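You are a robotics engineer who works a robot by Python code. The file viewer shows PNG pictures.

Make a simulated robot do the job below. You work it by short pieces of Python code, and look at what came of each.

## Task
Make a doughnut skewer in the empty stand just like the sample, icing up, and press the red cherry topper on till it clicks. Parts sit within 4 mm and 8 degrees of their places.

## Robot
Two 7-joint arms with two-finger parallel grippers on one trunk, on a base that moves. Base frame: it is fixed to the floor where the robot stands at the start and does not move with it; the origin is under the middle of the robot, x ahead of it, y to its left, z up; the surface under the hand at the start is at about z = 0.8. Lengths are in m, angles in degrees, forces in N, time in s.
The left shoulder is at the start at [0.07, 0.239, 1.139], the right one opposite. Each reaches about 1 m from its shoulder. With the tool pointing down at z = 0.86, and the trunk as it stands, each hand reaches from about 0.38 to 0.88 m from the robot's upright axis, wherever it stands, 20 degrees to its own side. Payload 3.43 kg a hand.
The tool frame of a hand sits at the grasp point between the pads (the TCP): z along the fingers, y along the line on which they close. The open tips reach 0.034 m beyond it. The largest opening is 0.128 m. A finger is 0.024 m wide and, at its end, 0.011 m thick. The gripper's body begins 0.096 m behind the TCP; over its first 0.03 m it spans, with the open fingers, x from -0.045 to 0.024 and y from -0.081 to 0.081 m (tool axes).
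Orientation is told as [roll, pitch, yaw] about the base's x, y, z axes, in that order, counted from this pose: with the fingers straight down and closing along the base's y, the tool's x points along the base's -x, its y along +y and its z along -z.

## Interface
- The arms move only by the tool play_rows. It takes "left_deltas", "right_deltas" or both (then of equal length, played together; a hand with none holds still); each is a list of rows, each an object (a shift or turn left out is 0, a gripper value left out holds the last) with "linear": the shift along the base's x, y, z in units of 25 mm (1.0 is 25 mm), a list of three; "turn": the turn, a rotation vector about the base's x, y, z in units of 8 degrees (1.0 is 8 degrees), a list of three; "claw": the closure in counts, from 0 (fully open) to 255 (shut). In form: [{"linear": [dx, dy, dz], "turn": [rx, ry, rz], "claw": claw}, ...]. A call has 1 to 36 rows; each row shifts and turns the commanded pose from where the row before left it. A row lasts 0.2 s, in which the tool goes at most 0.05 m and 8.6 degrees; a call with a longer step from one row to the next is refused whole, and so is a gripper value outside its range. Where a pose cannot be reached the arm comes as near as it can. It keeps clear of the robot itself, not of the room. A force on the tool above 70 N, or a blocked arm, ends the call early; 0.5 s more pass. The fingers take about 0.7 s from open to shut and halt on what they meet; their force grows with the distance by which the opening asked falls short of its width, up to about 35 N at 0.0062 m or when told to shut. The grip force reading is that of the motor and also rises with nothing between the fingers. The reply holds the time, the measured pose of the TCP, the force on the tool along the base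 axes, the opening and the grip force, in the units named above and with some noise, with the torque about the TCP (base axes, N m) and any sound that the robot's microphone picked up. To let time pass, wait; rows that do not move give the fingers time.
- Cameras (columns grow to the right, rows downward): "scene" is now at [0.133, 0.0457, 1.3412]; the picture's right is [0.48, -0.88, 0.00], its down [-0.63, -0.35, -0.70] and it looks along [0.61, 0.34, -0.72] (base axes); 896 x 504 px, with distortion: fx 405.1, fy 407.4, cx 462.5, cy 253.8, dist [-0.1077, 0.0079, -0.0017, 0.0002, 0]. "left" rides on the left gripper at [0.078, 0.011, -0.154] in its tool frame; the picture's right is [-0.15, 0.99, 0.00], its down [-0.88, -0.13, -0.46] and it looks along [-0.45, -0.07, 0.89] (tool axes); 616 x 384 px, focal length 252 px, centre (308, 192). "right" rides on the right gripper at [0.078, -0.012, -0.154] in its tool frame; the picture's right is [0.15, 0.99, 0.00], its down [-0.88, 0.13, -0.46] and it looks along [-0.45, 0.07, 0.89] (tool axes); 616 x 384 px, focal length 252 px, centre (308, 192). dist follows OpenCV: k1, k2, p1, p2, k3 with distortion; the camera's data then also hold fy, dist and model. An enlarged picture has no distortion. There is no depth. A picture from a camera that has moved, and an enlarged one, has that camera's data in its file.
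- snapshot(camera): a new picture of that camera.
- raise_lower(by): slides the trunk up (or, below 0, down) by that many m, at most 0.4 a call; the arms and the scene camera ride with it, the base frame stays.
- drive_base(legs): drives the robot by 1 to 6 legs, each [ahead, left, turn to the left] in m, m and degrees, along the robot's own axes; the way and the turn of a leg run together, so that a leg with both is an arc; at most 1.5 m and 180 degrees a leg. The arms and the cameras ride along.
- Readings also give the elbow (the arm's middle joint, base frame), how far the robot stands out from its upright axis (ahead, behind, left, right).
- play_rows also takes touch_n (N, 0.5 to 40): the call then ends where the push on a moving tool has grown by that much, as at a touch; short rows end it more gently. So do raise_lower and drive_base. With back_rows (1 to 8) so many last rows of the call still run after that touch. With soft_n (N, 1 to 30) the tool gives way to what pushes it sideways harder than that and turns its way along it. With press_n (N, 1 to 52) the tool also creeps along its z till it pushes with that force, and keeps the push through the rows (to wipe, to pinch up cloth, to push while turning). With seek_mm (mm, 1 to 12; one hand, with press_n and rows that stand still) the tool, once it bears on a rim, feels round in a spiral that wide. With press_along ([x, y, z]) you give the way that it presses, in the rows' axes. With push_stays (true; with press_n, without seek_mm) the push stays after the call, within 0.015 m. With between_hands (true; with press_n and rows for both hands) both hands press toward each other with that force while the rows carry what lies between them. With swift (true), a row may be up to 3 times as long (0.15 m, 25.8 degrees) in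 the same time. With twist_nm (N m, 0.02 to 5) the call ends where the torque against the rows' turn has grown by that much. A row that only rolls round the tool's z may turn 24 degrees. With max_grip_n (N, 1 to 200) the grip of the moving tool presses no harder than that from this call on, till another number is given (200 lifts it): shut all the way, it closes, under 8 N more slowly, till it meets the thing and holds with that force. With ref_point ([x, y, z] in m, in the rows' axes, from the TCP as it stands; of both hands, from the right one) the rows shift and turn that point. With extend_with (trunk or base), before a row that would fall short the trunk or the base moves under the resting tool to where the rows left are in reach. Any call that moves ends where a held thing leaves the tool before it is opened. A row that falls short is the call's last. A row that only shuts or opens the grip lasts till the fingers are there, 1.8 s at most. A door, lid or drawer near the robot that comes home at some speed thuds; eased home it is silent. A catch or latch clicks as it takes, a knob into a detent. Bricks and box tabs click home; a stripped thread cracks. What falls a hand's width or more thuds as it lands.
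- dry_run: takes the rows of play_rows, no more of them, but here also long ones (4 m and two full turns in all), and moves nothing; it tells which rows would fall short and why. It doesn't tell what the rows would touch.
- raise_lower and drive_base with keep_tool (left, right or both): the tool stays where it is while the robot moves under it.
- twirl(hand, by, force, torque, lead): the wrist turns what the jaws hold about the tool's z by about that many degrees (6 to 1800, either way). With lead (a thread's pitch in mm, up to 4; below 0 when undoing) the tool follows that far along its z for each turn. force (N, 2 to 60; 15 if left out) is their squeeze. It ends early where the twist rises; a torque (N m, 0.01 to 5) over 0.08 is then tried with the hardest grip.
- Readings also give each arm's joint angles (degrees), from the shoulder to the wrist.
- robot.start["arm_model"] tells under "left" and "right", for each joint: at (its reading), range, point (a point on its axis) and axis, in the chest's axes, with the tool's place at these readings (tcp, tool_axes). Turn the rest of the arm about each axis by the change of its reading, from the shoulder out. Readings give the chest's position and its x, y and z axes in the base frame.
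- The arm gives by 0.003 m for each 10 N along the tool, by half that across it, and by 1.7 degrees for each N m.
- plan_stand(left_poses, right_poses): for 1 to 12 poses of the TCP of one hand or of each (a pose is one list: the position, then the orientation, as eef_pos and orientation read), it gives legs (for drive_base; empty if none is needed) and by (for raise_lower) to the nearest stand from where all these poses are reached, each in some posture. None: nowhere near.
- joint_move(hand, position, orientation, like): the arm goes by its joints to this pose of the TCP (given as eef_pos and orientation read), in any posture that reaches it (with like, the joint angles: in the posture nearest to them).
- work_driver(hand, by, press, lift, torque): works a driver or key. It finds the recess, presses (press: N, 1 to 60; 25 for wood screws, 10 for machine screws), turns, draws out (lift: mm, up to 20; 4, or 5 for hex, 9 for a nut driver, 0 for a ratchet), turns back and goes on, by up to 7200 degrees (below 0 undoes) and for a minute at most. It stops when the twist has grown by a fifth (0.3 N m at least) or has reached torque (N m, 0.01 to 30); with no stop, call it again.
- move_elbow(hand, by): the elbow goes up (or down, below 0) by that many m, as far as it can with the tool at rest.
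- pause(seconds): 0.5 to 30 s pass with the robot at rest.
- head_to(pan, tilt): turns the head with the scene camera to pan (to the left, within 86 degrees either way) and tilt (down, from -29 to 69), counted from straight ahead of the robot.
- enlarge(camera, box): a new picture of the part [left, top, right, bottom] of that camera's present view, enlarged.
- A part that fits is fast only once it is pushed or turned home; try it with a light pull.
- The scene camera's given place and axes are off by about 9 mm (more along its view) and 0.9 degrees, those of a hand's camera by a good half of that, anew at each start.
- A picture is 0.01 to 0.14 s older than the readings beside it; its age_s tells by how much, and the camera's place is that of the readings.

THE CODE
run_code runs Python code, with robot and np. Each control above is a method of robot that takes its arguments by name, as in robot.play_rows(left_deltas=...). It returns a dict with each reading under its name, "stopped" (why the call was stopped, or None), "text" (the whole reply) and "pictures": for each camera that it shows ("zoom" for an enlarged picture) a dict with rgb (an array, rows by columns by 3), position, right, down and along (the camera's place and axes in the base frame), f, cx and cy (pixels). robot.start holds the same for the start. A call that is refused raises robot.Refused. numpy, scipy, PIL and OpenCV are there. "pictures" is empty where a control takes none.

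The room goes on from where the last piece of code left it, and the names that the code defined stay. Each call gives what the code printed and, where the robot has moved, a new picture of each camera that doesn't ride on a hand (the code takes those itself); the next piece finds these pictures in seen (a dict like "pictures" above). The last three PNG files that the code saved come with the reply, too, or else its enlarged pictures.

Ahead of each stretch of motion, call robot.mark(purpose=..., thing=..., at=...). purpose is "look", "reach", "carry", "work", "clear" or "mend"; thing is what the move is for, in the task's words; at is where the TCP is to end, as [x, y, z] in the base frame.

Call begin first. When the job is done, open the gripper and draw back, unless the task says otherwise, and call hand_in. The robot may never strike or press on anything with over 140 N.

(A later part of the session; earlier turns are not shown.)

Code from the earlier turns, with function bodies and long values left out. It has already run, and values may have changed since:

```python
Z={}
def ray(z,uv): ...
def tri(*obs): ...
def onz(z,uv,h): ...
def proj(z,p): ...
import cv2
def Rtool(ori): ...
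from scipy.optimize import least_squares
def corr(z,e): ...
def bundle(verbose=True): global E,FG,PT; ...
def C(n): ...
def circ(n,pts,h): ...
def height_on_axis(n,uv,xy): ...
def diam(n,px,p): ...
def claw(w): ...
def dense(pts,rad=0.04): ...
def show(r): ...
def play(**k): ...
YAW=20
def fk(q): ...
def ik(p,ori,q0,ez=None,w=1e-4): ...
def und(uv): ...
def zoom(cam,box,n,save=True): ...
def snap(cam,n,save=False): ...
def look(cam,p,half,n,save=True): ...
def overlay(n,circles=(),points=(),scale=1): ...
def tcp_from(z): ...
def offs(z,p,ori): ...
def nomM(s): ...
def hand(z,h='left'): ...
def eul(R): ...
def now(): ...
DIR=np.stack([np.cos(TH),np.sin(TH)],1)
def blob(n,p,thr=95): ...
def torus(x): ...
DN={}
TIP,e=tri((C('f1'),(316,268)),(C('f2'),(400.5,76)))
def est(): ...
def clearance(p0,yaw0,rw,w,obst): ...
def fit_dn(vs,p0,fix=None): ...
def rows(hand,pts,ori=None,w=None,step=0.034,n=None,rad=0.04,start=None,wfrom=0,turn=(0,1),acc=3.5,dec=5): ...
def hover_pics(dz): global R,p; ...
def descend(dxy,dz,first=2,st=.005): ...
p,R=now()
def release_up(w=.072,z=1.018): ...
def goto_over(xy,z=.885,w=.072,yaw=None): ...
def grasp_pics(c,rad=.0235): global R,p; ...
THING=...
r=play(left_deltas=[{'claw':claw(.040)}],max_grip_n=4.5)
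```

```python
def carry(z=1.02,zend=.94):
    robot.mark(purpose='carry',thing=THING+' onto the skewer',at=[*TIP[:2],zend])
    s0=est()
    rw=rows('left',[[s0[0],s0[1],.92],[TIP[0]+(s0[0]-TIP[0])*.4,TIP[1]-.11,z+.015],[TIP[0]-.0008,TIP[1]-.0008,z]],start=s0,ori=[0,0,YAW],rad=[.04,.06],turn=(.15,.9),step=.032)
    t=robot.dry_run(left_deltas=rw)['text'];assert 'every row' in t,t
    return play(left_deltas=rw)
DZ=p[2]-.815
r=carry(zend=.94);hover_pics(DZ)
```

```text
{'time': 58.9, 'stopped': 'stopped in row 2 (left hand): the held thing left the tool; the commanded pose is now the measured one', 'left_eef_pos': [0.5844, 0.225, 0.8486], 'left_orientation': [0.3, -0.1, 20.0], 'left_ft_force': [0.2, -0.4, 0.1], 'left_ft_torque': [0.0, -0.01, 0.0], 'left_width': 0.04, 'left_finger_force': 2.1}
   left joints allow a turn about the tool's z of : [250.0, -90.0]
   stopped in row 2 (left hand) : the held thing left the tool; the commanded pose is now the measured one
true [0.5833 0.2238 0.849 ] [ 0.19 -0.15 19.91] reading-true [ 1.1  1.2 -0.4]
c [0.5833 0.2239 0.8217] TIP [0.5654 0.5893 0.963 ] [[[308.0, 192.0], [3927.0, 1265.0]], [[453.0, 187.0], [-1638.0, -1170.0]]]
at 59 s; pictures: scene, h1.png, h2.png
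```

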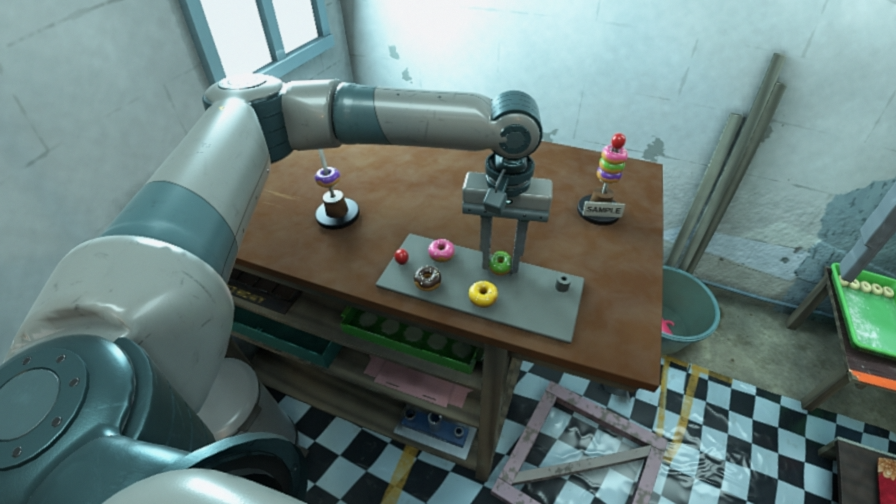

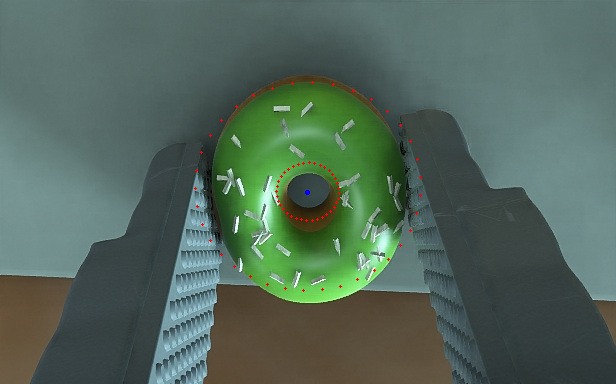

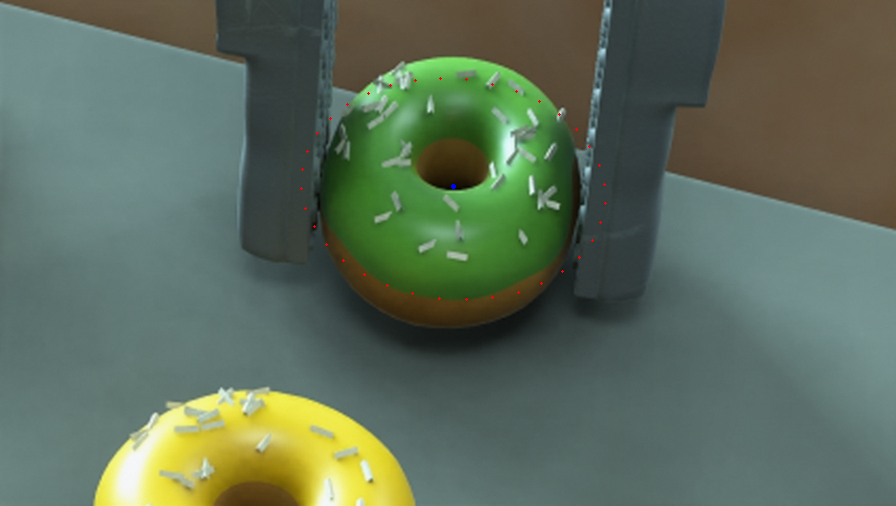

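```python
r=carry(zend=.94);hover_pics(DZ)
```

```text
{'time': 64.2, 'stopped': None, 'left_eef_pos': [0.5638, 0.5888, 1.0199], 'left_orientation': [-0.1, -0.2, 20.0], 'left_ft_force': [0.3, 0.3, -0.4], 'left_ft_torque': [-0.01, -0.01, 0.03], 'left_width': 0.04, 'left_finger_force': 2.7}
   left joints allow a turn about the tool's z of : [200.0, -130.0]
true [0.5647 0.5875 1.0202] [-4.000e-02 -1.000e-02  1.989e+01] reading-true [-0.9  1.3 -0.3]
c [0.5647 0.5875 0.993 ] TIP [0.5654 0.5893 0.963 ] [[[308.0, 192.0], [313.0, 147.0]], [[426.0, 170.0], [468.0, 328.0]]]
at 64 s; pictures: scene, h1.png, h2.png
```

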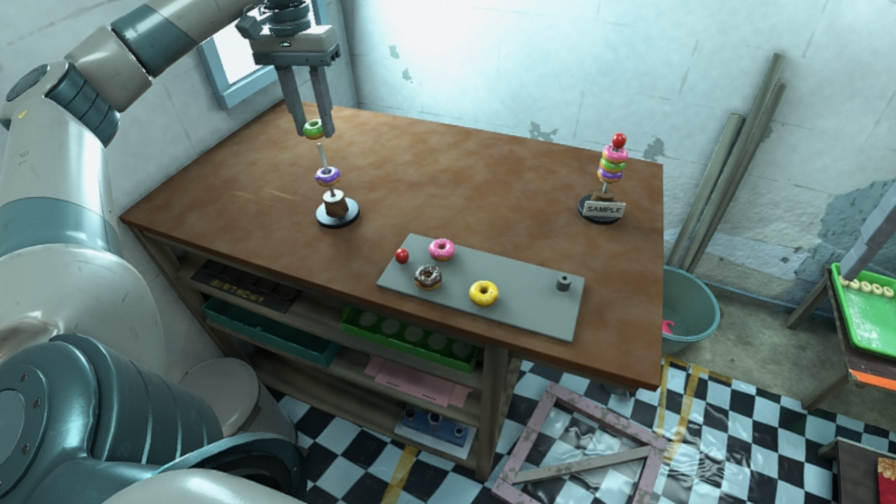

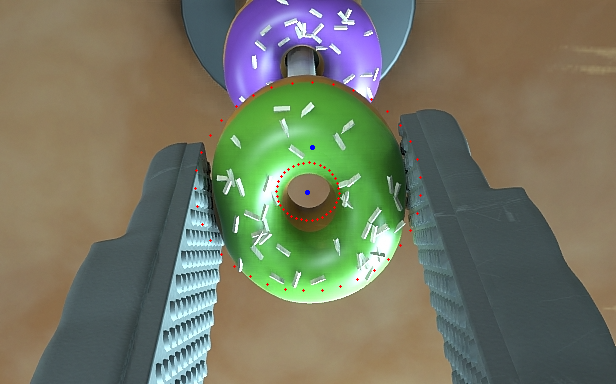

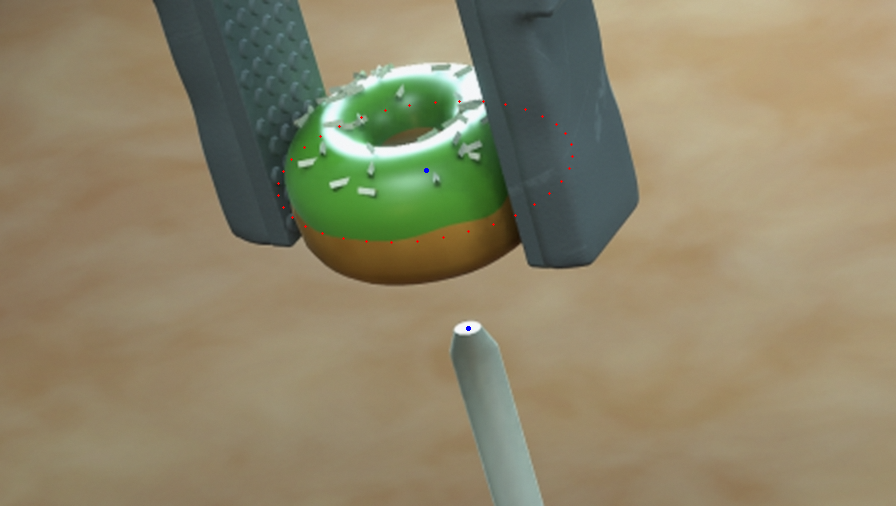

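```python
r=play(left_deltas=descend([.0012,.0014],p[2]-.9402),touch_n=3)
p,R=now();c=p+R@[0,0,DZ]
look('left',c,.04,'h1');overlay('h1',[(c,.0235)],[TIP])
look('scene',c+[0,0,.0],.06,'h2');overlay('h2',[(c,.0235)],[TIP])
```

```text
{'time': 68.1, 'stopped': None, 'left_eef_pos': [0.5659, 0.5898, 0.9402], 'left_orientation': [-0.2, -0.1, 20.0], 'left_ft_force': [-0.4, 0.3, -0.4], 'left_ft_torque': [0.01, -0.01, 0.0], 'left_width': 0.04, 'left_finger_force': 2.9}
   left joints allow a turn about the tool's z of : [200.0, -130.0]
true [0.567  0.5892 0.9415] [-0.07 -0.15 19.89] reading-true [-1.1  0.6 -1.3]
at 68 s; pictures: scene, h1.png, h2.png
```

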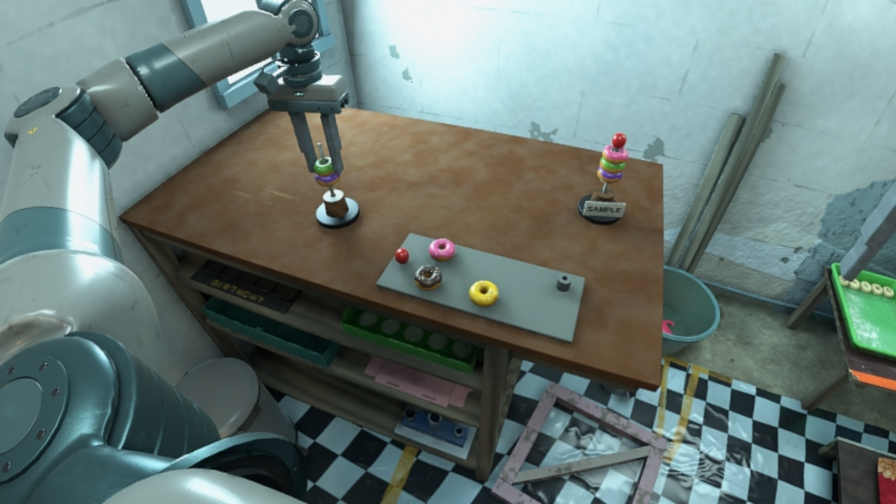

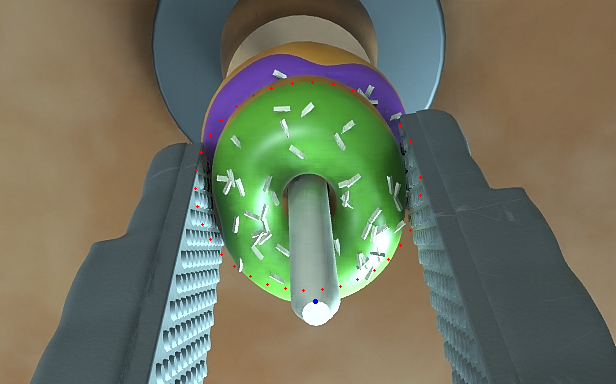

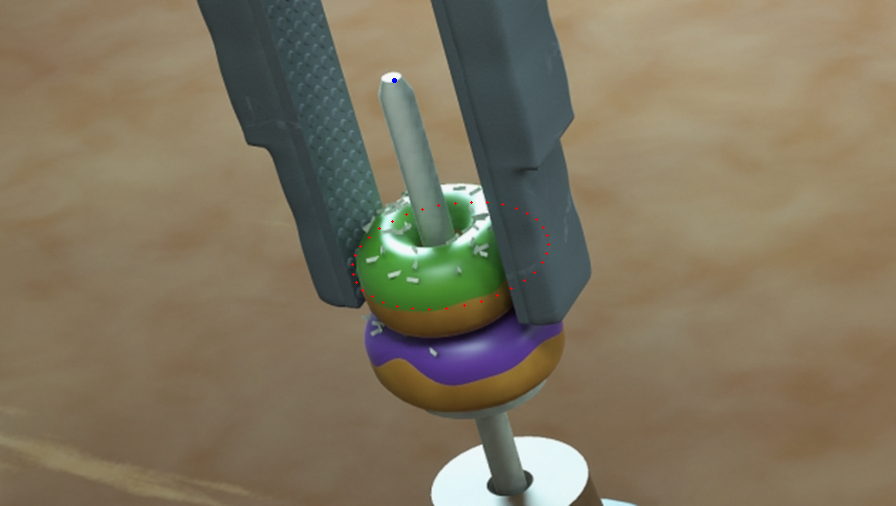

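```python
robot.mark(purpose='clear',thing=THING,at=[p[0],p[1],1.018])
r=play(left_deltas=[{'linear':[-.03,0,-.045]},{'claw':claw(.072)}]+rows('left',[[p[0],p[1],1.019]],start=p,w=.072,step=.03,acc=3,dec=2))
look('scene',[*TIP[:2],.92],.06,'i1');overlay('i1',[],[TIP])
if r['stopped'] is None:
    THING='pink doughnut';g=np.r_[DN['pink'][:2],.843]
    robot.mark(purpose='reach',thing=THING,at=g.tolist())
    r=goto_over(g[:2]);grasp_pics(np.r_[g[:2],.815])
```

```text
{'time': 70.3, 'stopped': None, 'left_eef_pos': [0.5649, 0.5902, 1.015], 'left_orientation': [-0.2, -0.1, 20.0], 'left_ft_force': [0.6, 0.0, -0.8], 'left_ft_torque': [0.02, 0.02, 0.01], 'left_width': 0.0723, 'left_finger_force': 0.2}
   left joints allow a turn about the tool's z of : [200.0, -130.0]
{'time': 74.3, 'stopped': None, 'left_eef_pos': [0.5639, 0.3336, 0.8869], 'left_orientation': [0.1, 0.1, 20.0], 'left_ft_force': [0.4, -0.8, -0.1], 'left_ft_torque': [-0.01, -0.01, 0.03], 'left_width': 0.0723, 'left_finger_force': 0.0}
   left joints allow a turn about the tool's z of : [240.0, -100.0]
true [0.5648 0.3328 0.8864] [-0.04  0.03 19.94] reading-true [-0.9  0.8  0.5]
at 74 s; pictures: scene, i1.png, g1.png, g2.png
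```

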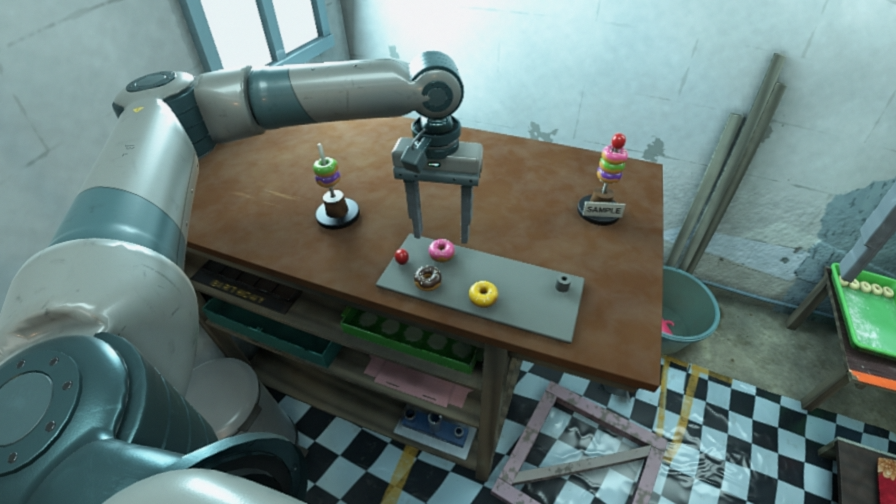

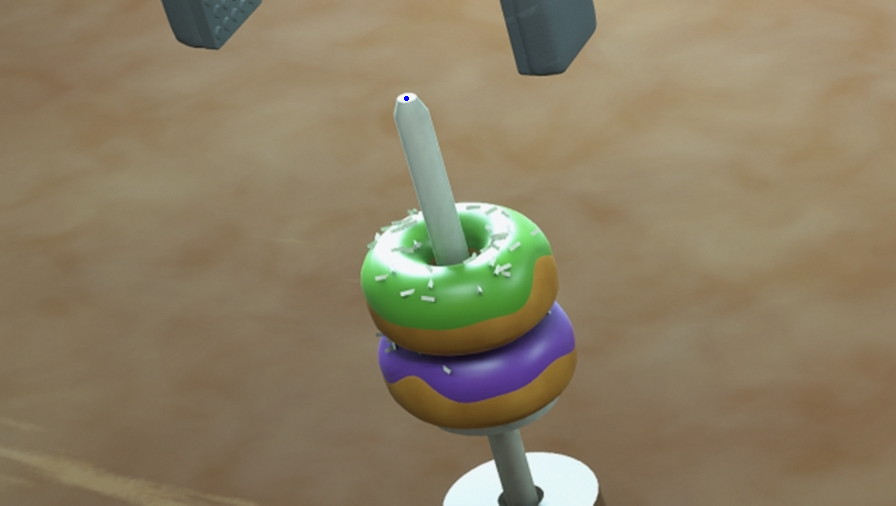

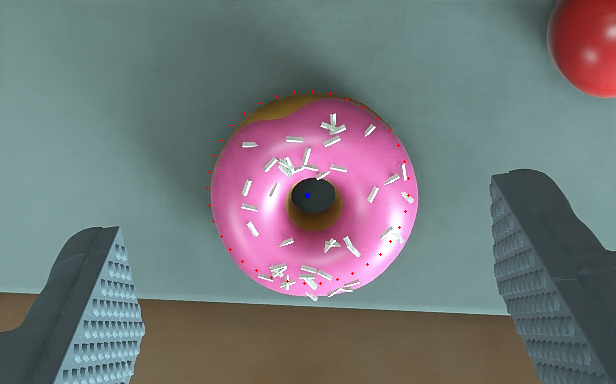

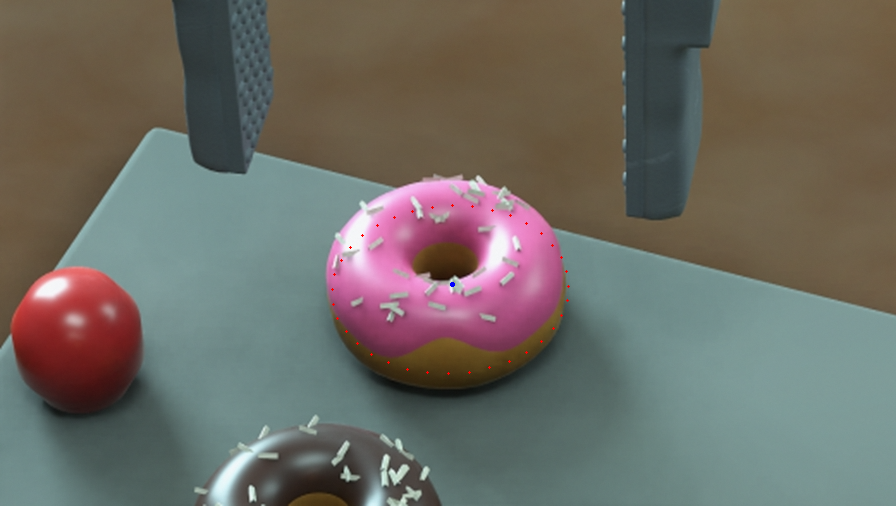

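```python
look('left',PT['cherry'],.03,'ch1',save=False)
r=play(left_deltas=rows('left',[[.5642,.3338,.8428]],start=p,step=.014,acc=2,dec=3))
if r['stopped'] is None:
    r=play(left_deltas=[{'claw':claw(.034)}],max_grip_n=3)
grasp_pics(np.r_[.5642,.3338,.815])
```

```text
{'time': 75.9, 'stopped': None, 'left_eef_pos': [0.5628, 0.3339, 0.8429], 'left_orientation': [0.1, 0.1, 20.0], 'left_ft_force': [-0.1, -0.6, 0.3], 'left_ft_torque': [0.04, 0.02, -0.01], 'left_width': 0.0723, 'left_finger_force': 0.0}
   left joints allow a turn about the tool's z of : [240.0, -100.0]
{'time': 78.3, 'stopped': None, 'left_eef_pos': [0.5625, 0.3335, 0.8428], 'left_orientation': [0.2, 0.1, 20.0], 'left_ft_force': [-1.2, 0.3, 1.5], 'left_ft_torque': [0.0, 0.0, -0.02], 'left_width': 0.0431, 'left_finger_force': 2.6}
   left_mean force : [0.06, -0.01, 0.19]
   right_mean force : [0.22, -0.13, 0.02]
   left joints allow a turn about the tool's z of : [240.0, -100.0]
true [0.5631 0.3335 0.8432] [ 0.13 -0.04 19.88] reading-true [-0.6  0.  -0.4]
at 78 s; pictures: scene, g1.png, g2.png
```

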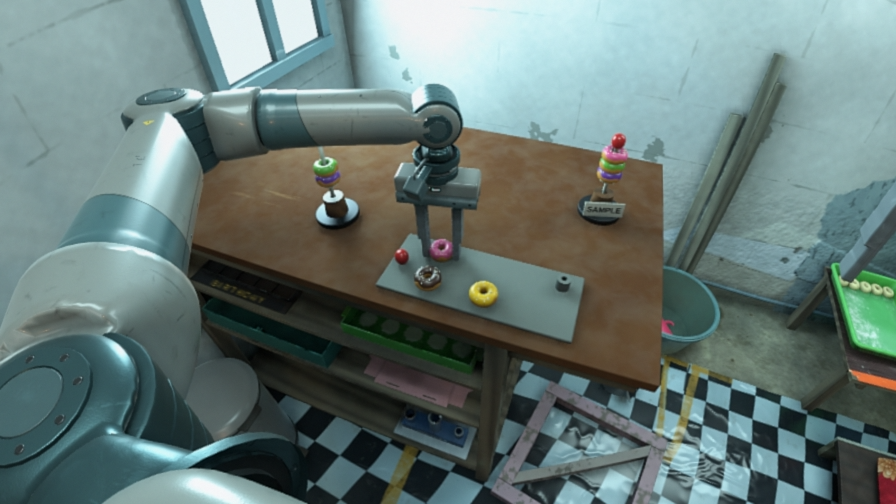

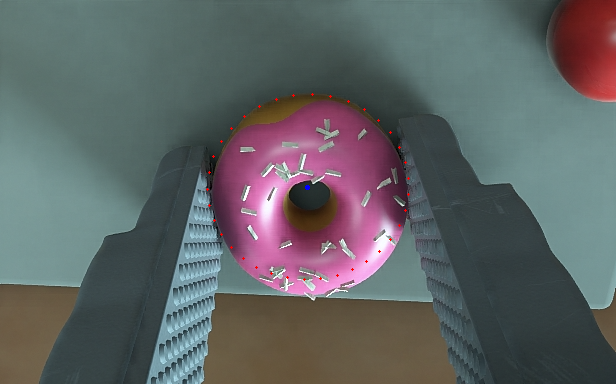

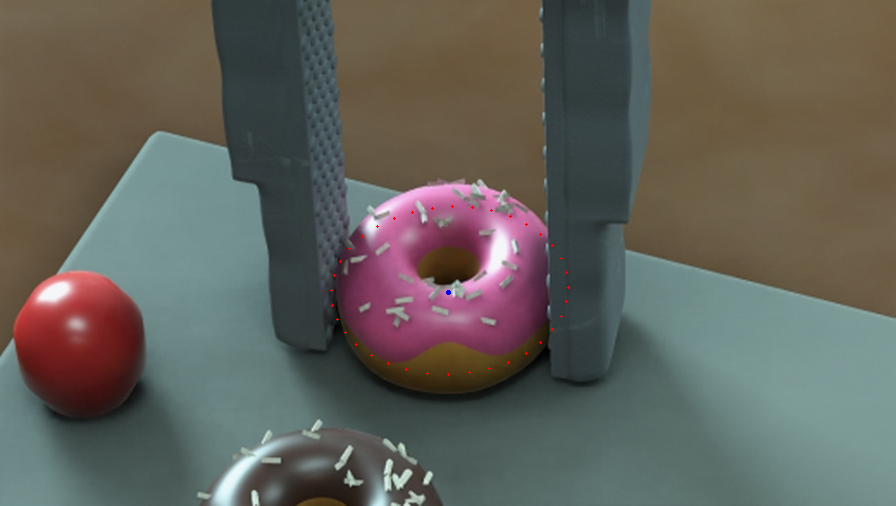

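```python
look('left',PT['cherry'],.03,'ch2',save=False)
DZ=p[2]-.815
r=carry(zend=.961);hover_pics(DZ)
```

```text
{'time': 81.9, 'stopped': None, 'left_eef_pos': [0.5645, 0.5895, 1.0209], 'left_orientation': [-0.2, 0.0, 20.0], 'left_ft_force': [0.0, 0.0, 0.5], 'left_ft_torque': [-0.03, 0.02, 0.01], 'left_width': 0.0396, 'left_finger_force': 2.9}
   left joints allow a turn about the tool's z of : [200.0, -130.0]
true [0.5636 0.5894 1.0195] [-0.25  0.03 19.75] reading-true [0.9 0.1 1.4]
c [0.5637 0.5892 0.9913] TIP [0.5654 0.5893 0.963 ] [[[308.0, 192.0], [305.0, 152.0]], [[426.0, 170.0], [477.0, 319.0]]]
at 82 s; pictures: scene, h1.png, h2.png
```

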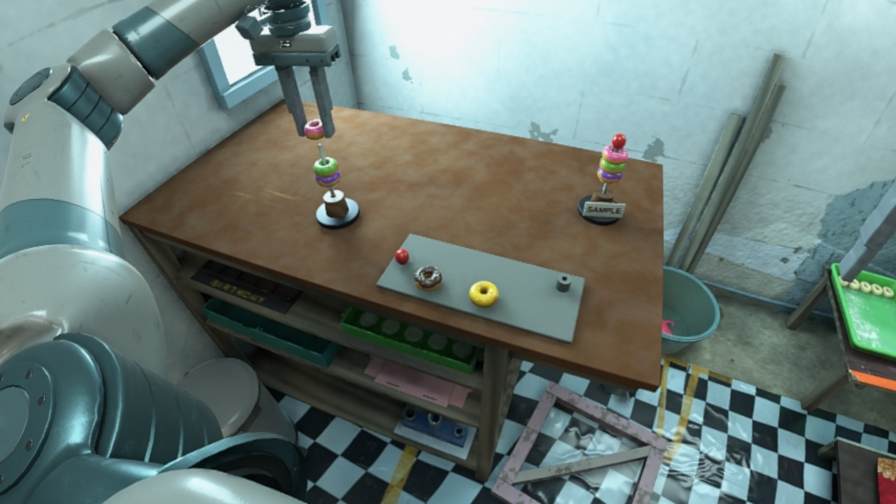

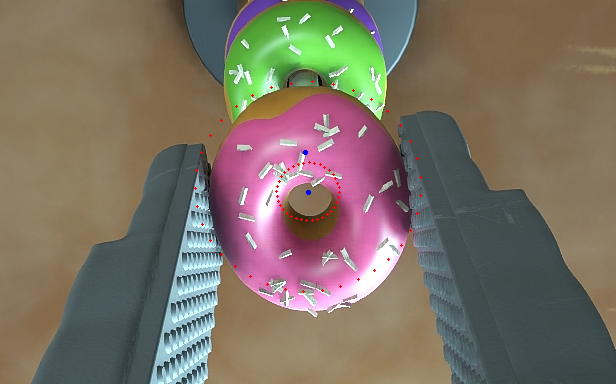

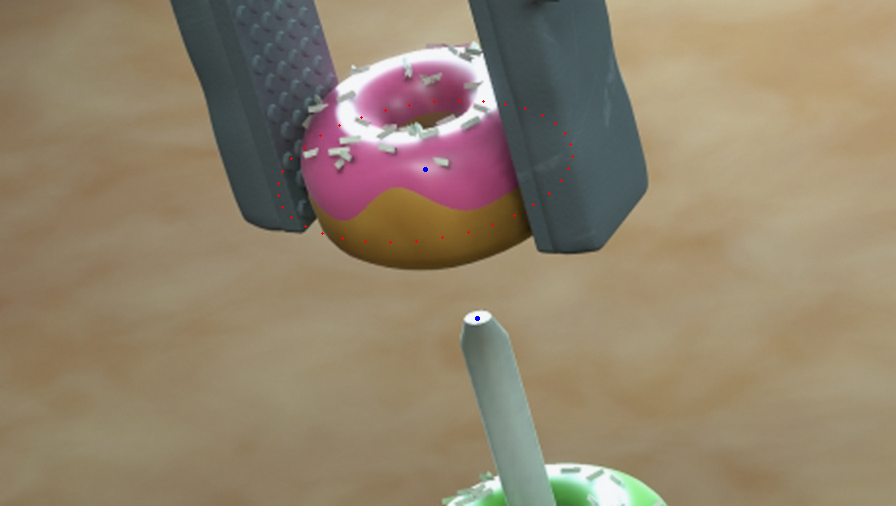

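```python
r=play(left_deltas=descend([0,-.0002],.0595),touch_n=3)
p,R=now();c=p+R@[0,0,DZ]
look('left',c,.04,'h1');overlay('h1',[(c,.0235)],[TIP])
look('scene',c+[0,0,-.01],.06,'h2');overlay('h2',[(c,.0235)],[TIP])
```

```text
{'time': 85.2, 'stopped': "stopped in row 12 (left hand): the force on the tool changed by as much as was asked; the commanded pose now lies on the row's line, as far along as the tool got", 'left_eef_pos': [0.5656, 0.5901, 0.9615], 'left_orientation': [-0.1, 0.0, 20.0], 'left_ft_force': [0.0, -0.6, 0.2], 'left_ft_torque': [-0.01, -0.01, 0.05], 'left_width': 0.0396, 'left_finger_force': 3.6}
   left joints allow a turn about the tool's z of : [200.0, -130.0]
   stopped in row 12 (left hand) : the force on the tool changed by as much as was asked; the commanded pose now lies on the row's line, as far along as the tool got
true [0.5656 0.5892 0.9613] [-0.18 -0.07 19.84] reading-true [0.  0.9 0.2]
at 85 s; pictures: scene, h1.png, h2.png
```

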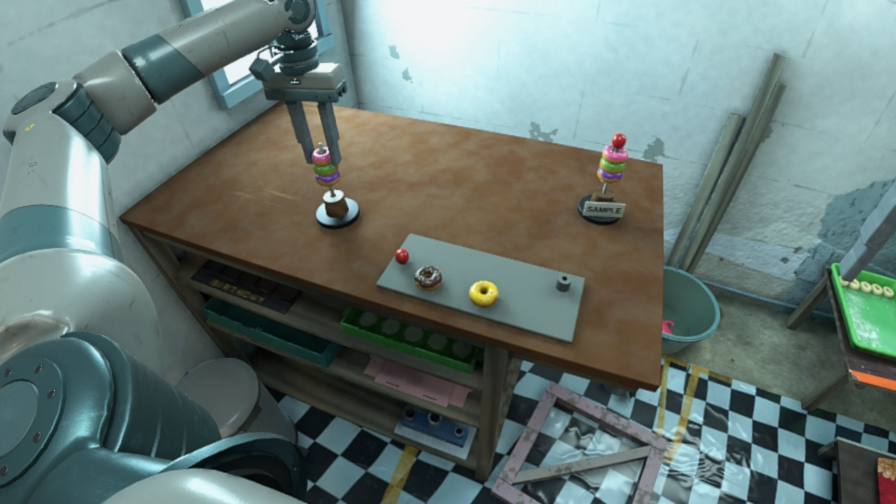

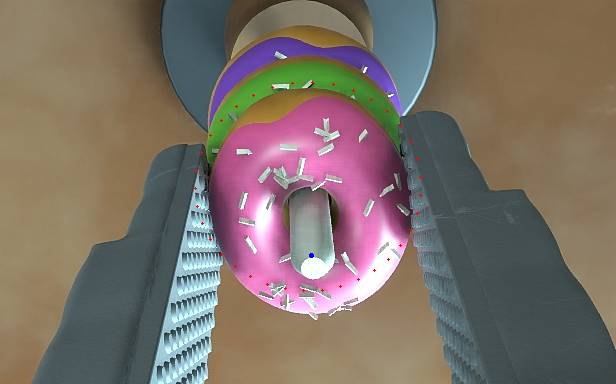

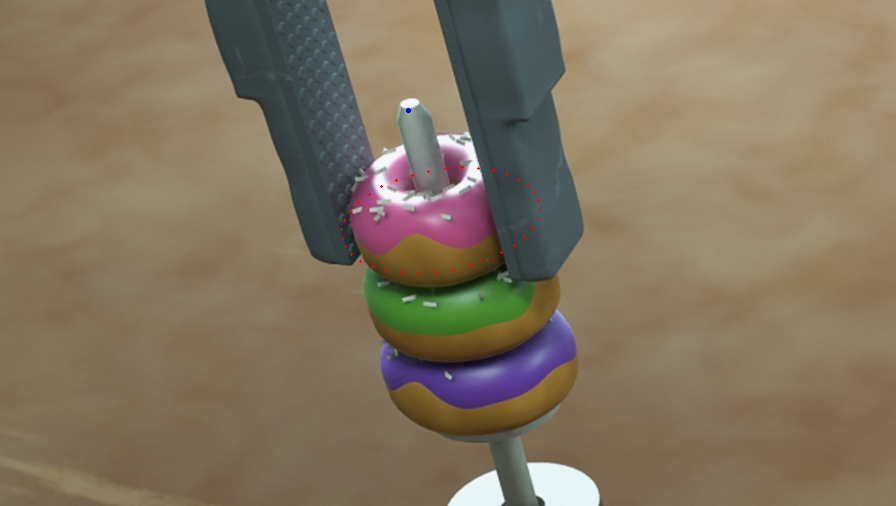

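```python
robot.mark(purpose='clear',thing=THING,at=[p[0],p[1],1.018])
r=play(left_deltas=[{'linear':[-.05,-.03,0]},{'claw':claw(.066)}]+rows('left',[[p[0],p[1],1.019]],start=p,w=.066,step=.025,acc=3,dec=2))
p,R=now()
look('scene',[*TIP[:2],.94],.04,'i1');overlay('i1',[],[TIP])
look('left',[*TIP[:2],.95],.035,'i2');overlay('i2',[],[TIP]);print(proj(C('i1'),TIP),proj(C('i2'),TIP))
from scipy import ndimage as ndi
def redsup(n,p):
    rgb=Z[n]['rgb'].astype(float);hsv=cv2.cvtColor(Z[n]['rgb'],cv2.COLOR_RGB2HSV)
    m=((hsv[...,0]<6)|(hsv[...,0]>172))&(hsv[...,1]>70)
    m=ndi.binary_fill_holes(ndi.binary_opening(m,iterations=2));L,k=ndi.label(m);uv=proj(C(n),p)
    cm=np.array(ndi.center_of_mass(m,L,range(1,k+1)))[:,::-1];sz=ndi.sum(m,L,range(1,k+1))
    i=np.argmax(sz/(30+np.linalg.norm(cm-uv,axis=1)))+1
    return (np.argwhere(L==i)[:,::-1]@DIR.T).max(0)+.5
def ell(x):
    u,v=np.meshgrid(np.linspace(0,2*np.pi,60,endpoint=False),np.linspace(-np.pi/2,np.pi/2,31))
    return (np.stack([x[3]*np.cos(v)*np.cos(u),x[3]*np.cos(v)*np.sin(u),x[4]*np.sin(v)],-1)+x[:3]).reshape(-1,3)
vs=['ch1','ch2','a3','cherry','l2','r2'];sup={n:redsup(n,PT['cherry']) for n in vs};cs={n:C(n) for n in vs}
s=least_squares(lambda x:np.concatenate([((proj(cs[n],ell(x))@DIR.T).max(0)-sup[n])/cs[n]['f']*np.linalg.norm(x[:3]-cs[n]['position'])*1000 for n in vs]),np.r_[PT['cherry'],.013,.014],x_scale=.001,loss='soft_l1')
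CH=s.x;print(np.round(CH,4),np.round(np.abs(s.fun).reshape(len(vs),-1).mean(1),1))
look('scene',CH[:3],.02,'ch3');
```

```text
{'time': 87.2, 'stopped': None, 'left_eef_pos': [0.5636, 0.5892, 1.0196], 'left_orientation': [-0.2, 0.0, 20.0], 'left_ft_force': [0.1, -0.2, -1.2], 'left_ft_torque': [0.05, -0.02, 0.0], 'left_width': 0.0654, 'left_finger_force': 0.2}
   left joints allow a turn about the tool's z of : [200.0, -130.0]
true [0.5639 0.5885 1.02  ] [-0.19 -0.09 19.9 ] reading-true [-0.3  0.7 -0.4]
[414.45888945 128.85761441] [309.11727594 217.10814291]
[0.5149 0.3872 0.8176 0.0127 0.0159] [1.2 1.5 0.4 0.3 0.7 0.6]
at 87 s; pictures: scene, i1.png, i2.png, ch3.png
```

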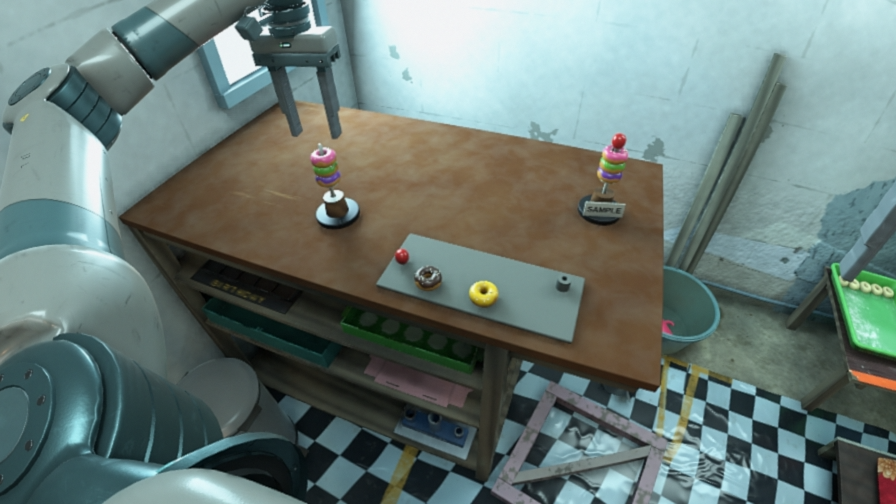

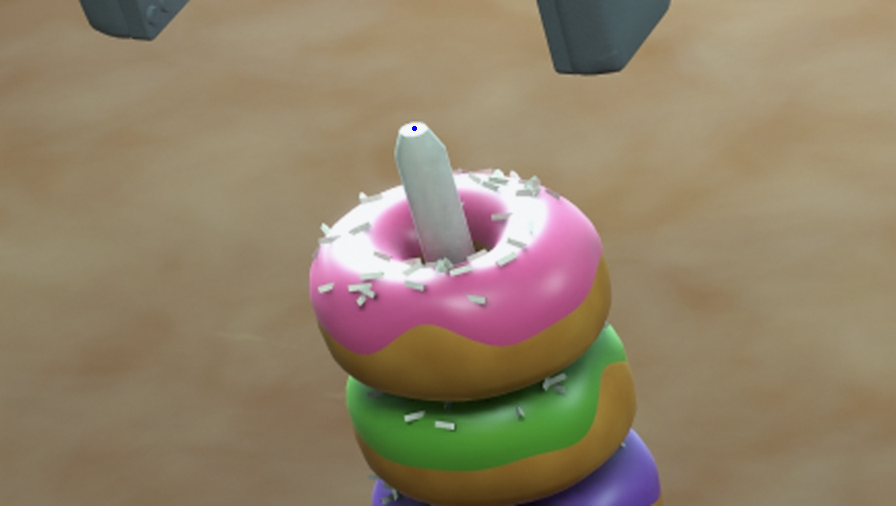

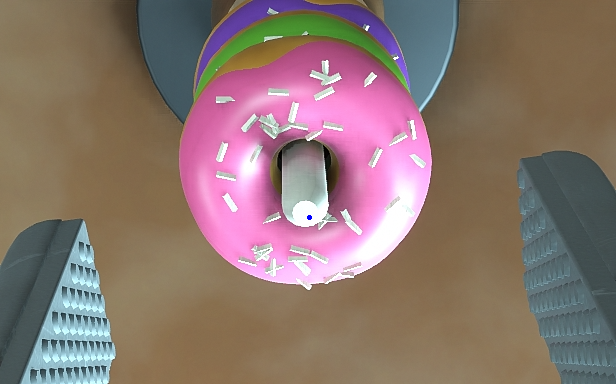

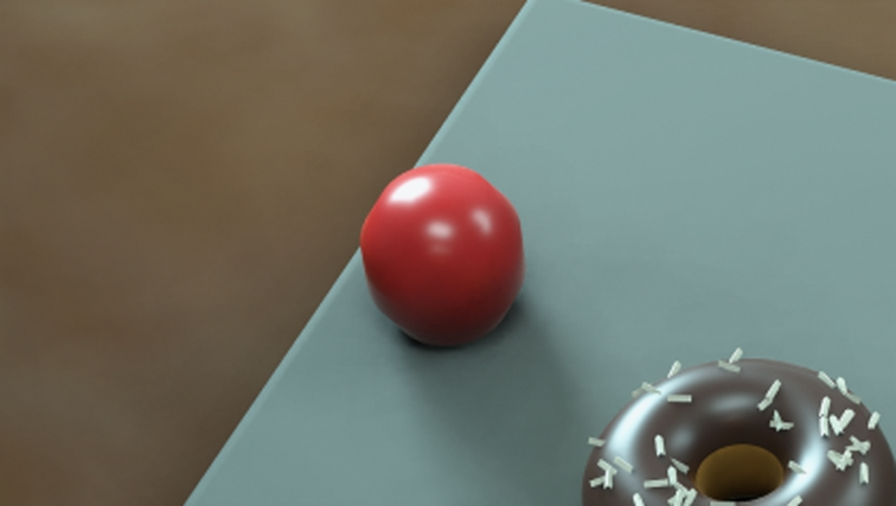

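```python
TIP2,e=tri((C('i1'),(413.5,129)),(C('i2'),(306,214)));print(TIP2,e)
THING='red cherry topper';g=np.r_[CH[:2],.8425]
robot.mark(purpose='reach',thing=THING,at=g.tolist())
r=goto_over(g[:2],z=.89,w=.05);grasp_pics(CH[:3].copy(),.0127)
print(proj(C('g1'),CH[:3]),proj(C('g2'),CH[:3]))
```

```text
[0.5647 0.5886 0.9635] [0.0, 0.0]
{'time': 90.1, 'stopped': None, 'left_eef_pos': [0.5154, 0.3859, 0.8914], 'left_orientation': [0.1, -0.1, 20.0], 'left_ft_force': [-0.2, 0.2, -0.2], 'left_ft_torque': [0.01, 0.01, 0.01], 'left_width': 0.0496, 'left_finger_force': 0.1}
   left joints allow a turn about the tool's z of : [240.0, -100.0]
true [0.5146 0.3868 0.8906] [ 0.16 -0.14 19.96] reading-true [ 0.8 -0.9  0.8]
[308.01994425 192.00378171] [454.62103357 287.47225372]
at 90 s; pictures: scene, g1.png, g2.png
```

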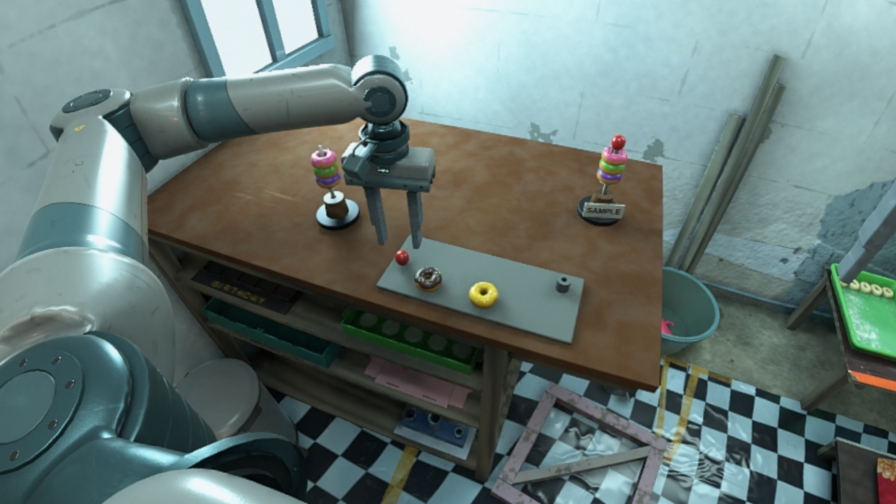

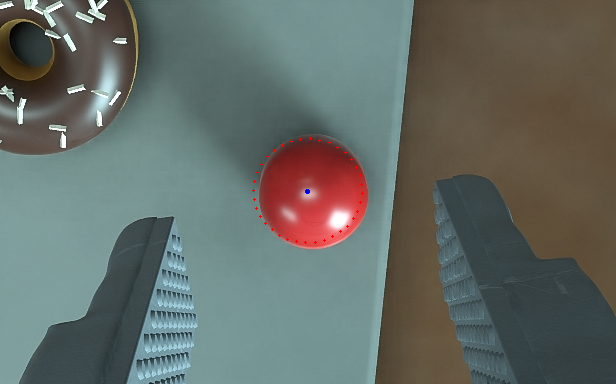

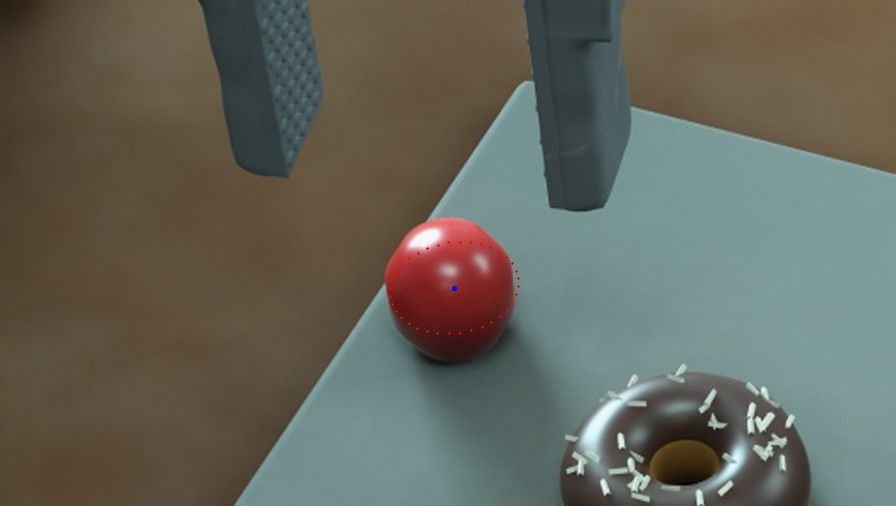

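```python
r=play(left_deltas=rows('left',[[.5143,.3881,.8422]],start=p,step=.014,acc=2,dec=3,w=.042))
p,R=now()
look('left',CH[:3],.03,'j0',save=False);su=redsup('j0',CH[:3]);uv=2*(su@DIR)/len(su);q=onz(C('j0'),uv,.818);off=R.T@(q-p);print(uv,np.round(off,4))
if r['stopped'] is None and np.abs(off[:2]).max()<.0025:
    r=play(left_deltas=[{'claw':255}],max_grip_n=28)
grasp_pics(np.r_[q[:2],.818],.0127)
```

```text
{'time': 91.7, 'stopped': None, 'left_eef_pos': [0.5145, 0.3879, 0.842], 'left_orientation': [0.2, 0.1, 20.1], 'left_ft_force': [-1.3, 0.6, 0.7], 'left_ft_torque': [0.03, 0.0, 0.02], 'left_width': 0.0425, 'left_finger_force': 0.0}
   left joints allow a turn about the tool's z of : [240.0, -100.0]
true [0.514  0.3867 0.8413] [ 0.04 -0.06 19.95] reading-true [0.5 1.2 0.7]
[312.12810744 190.08538815] [-0.0006  0.0009  0.0233]
{'time': 92.4, 'stopped': None, 'left_eef_pos': [0.5143, 0.3884, 0.8419], 'left_orientation': [0.2, 0.1, 20.1], 'left_ft_force': [-0.7, 0.0, 0.0], 'left_ft_torque': [-0.02, 0.04, 0.0], 'left_width': 0.0242, 'left_finger_force': 19.3}
   left_mean force : [0.15, -0.11, 1.09]
   right_mean force : [-0.1, 0.19, 0.25]
   left joints allow a turn about the tool's z of : [240.0, -100.0]
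true [0.5146 0.3886 0.8429] [-1.00e-02 -0.00e+00  1.99e+01] reading-true [-0.3 -0.2 -1. ]
at 92 s; pictures: scene, g1.png, g2.png
```

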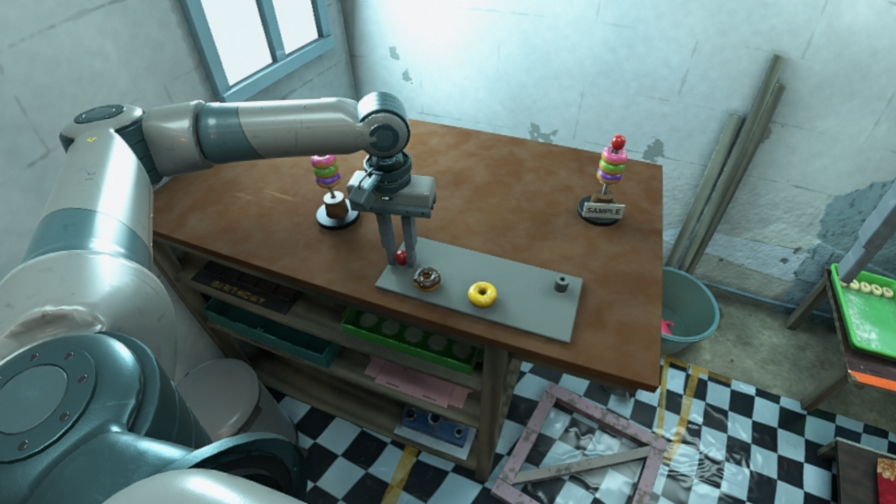

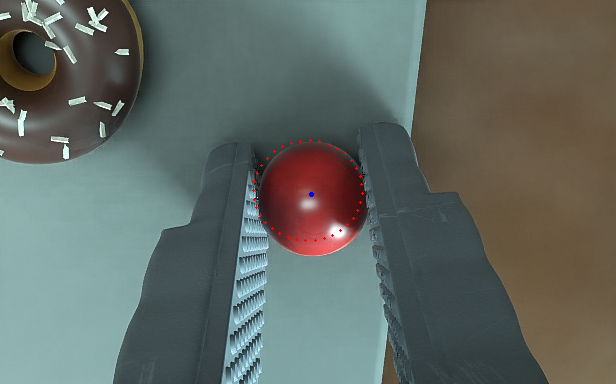

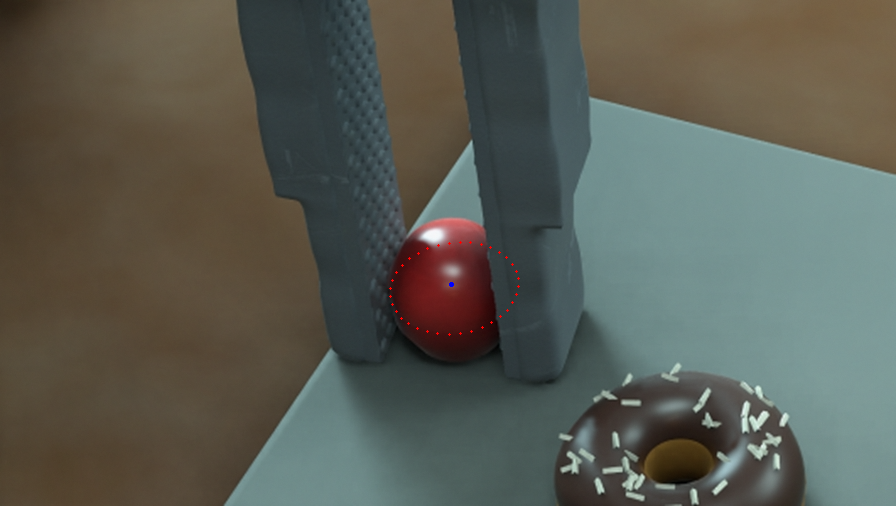

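```python
DZ=.0243;TIP=np.array([.5651,.5890,.9633])
robot.mark(purpose='carry',thing='red cherry topper onto the skewer tip',at=[*TIP[:2],1.0])
s0=est()
rw=rows('left',[[s0[0],s0[1],.94],[.548,.51,1.04],[TIP[0]-.0006,TIP[1]-.0005,1.016]],start=s0,ori=[0,0,YAW],rad=[.04,.05],step=.03,dec=6)
t=robot.dry_run(left_deltas=rw)['text'];assert 'every row' in t,t
r=play(left_deltas=rw)
def cherry_pics():
    global p,R
    p,R=now();c=p+R@[0,0,DZ]
    look('left',c+[0,0,-.015],.035,'h1');look('scene',c+[0,0,-.015],.03,'h2')
    su=redsup('h1',c);print('cherry px',2*(su@DIR)/len(su))
    overlay('h1',[(c,.0127)],[c,TIP]);overlay('h2',[(c,.0127)],[c,TIP,c-[0,0,.014],[c[0],c[1],TIP[2]]])
    print('c',np.round(c,4),'TIP',TIP,[np.round(proj(C(n),np.array([c,TIP]))).tolist() for n in('h1','h2')])
cherry_pics()
```

```text
{'time': 96.0, 'stopped': None, 'left_eef_pos': [0.5647, 0.5891, 1.0159], 'left_orientation': [-0.2, 0.0, 19.8], 'left_ft_force': [-0.2, 0.8, -0.3], 'left_ft_torque': [0.04, 0.02, 0.0], 'left_width': 0.0241, 'left_finger_force': 27.6}
   left joints allow a turn about the tool's z of : [200.0, -130.0]
true [0.5654 0.5892 1.0157] [-0.22 -0.15 19.88] reading-true [-0.7 -0.1  0.2]
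cherry px [310.45478927 230.31747003]
c [0.5655 0.5891 0.9914] TIP [0.5651 0.589  0.9633] [[[309.0, 225.0], [307.0, 165.0]], [[423.0, 162.0], [469.0, 329.0]]]
at 96 s; pictures: scene, h1.png, h2.png
```

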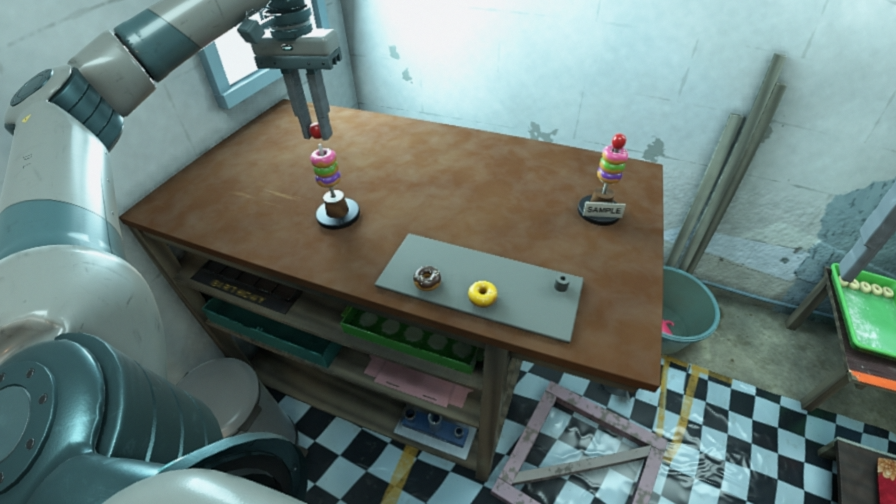

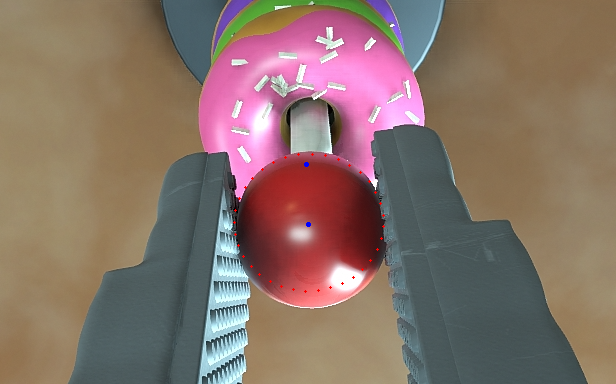

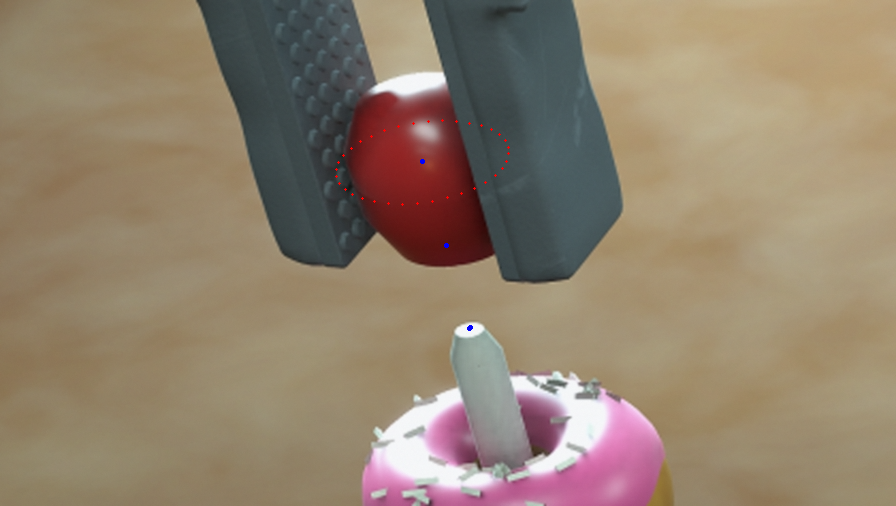

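```python
r=play(left_deltas=descend([-.0014,.0004],.030,first=3,st=.003),touch_n=4)
print(r['text'].split('right_eef_pos')[0][:200]);cherry_pics()
```

```text
{'time': 98.8, 'stopped': "stopped in row 10 (left hand): the force on the tool changed by as much as was asked; the commanded pose now lies on the row's line, as far along as the tool got", 'left_eef_pos': [0.5638, 0.5891, 0.9885], 'left_orientation': [-0.1, 0.1, 19.8], 'left_ft_force': [-0.2, -0.8, 1.4], 'left_ft_torque': [0.06, 0.06, 0.02], 'left_width': 0.0241, 'left_finger_force': 27.3}
   left joints allow a turn about the tool's z of : [200.0, -130.0]
   heard : snap
   stopped in row 10 (left hand) : the force on the tool changed by as much as was asked; the commanded pose now lies on the row's line, as far along as the tool got
time: 98.8
left_eef_pos: [0.5638, 0.5891, 0.9885]
left_orientation: [-0.1, 0.1, 19.8]
left_ft_force: [-0.2, -0.8, 1.4]
left_ft_torque: [0.06, 0.06, 0.02]
left_width: 0.0241
left_finger_force: 27.3
lef
true [0.563  0.5889 0.9889] [-0.2   0.03 19.95] reading-true [ 0.8  0.2 -0.4]
cherry px [310.60808833 230.89499352]
c [0.563  0.5888 0.9646] TIP [0.5651 0.589  0.9633] [[[309.0, 225.0], [308.0, 233.0]], [[425.0, 167.0], [435.0, 168.0]]]
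at 99 s; pictures: scene, h1.png, h2.png
```

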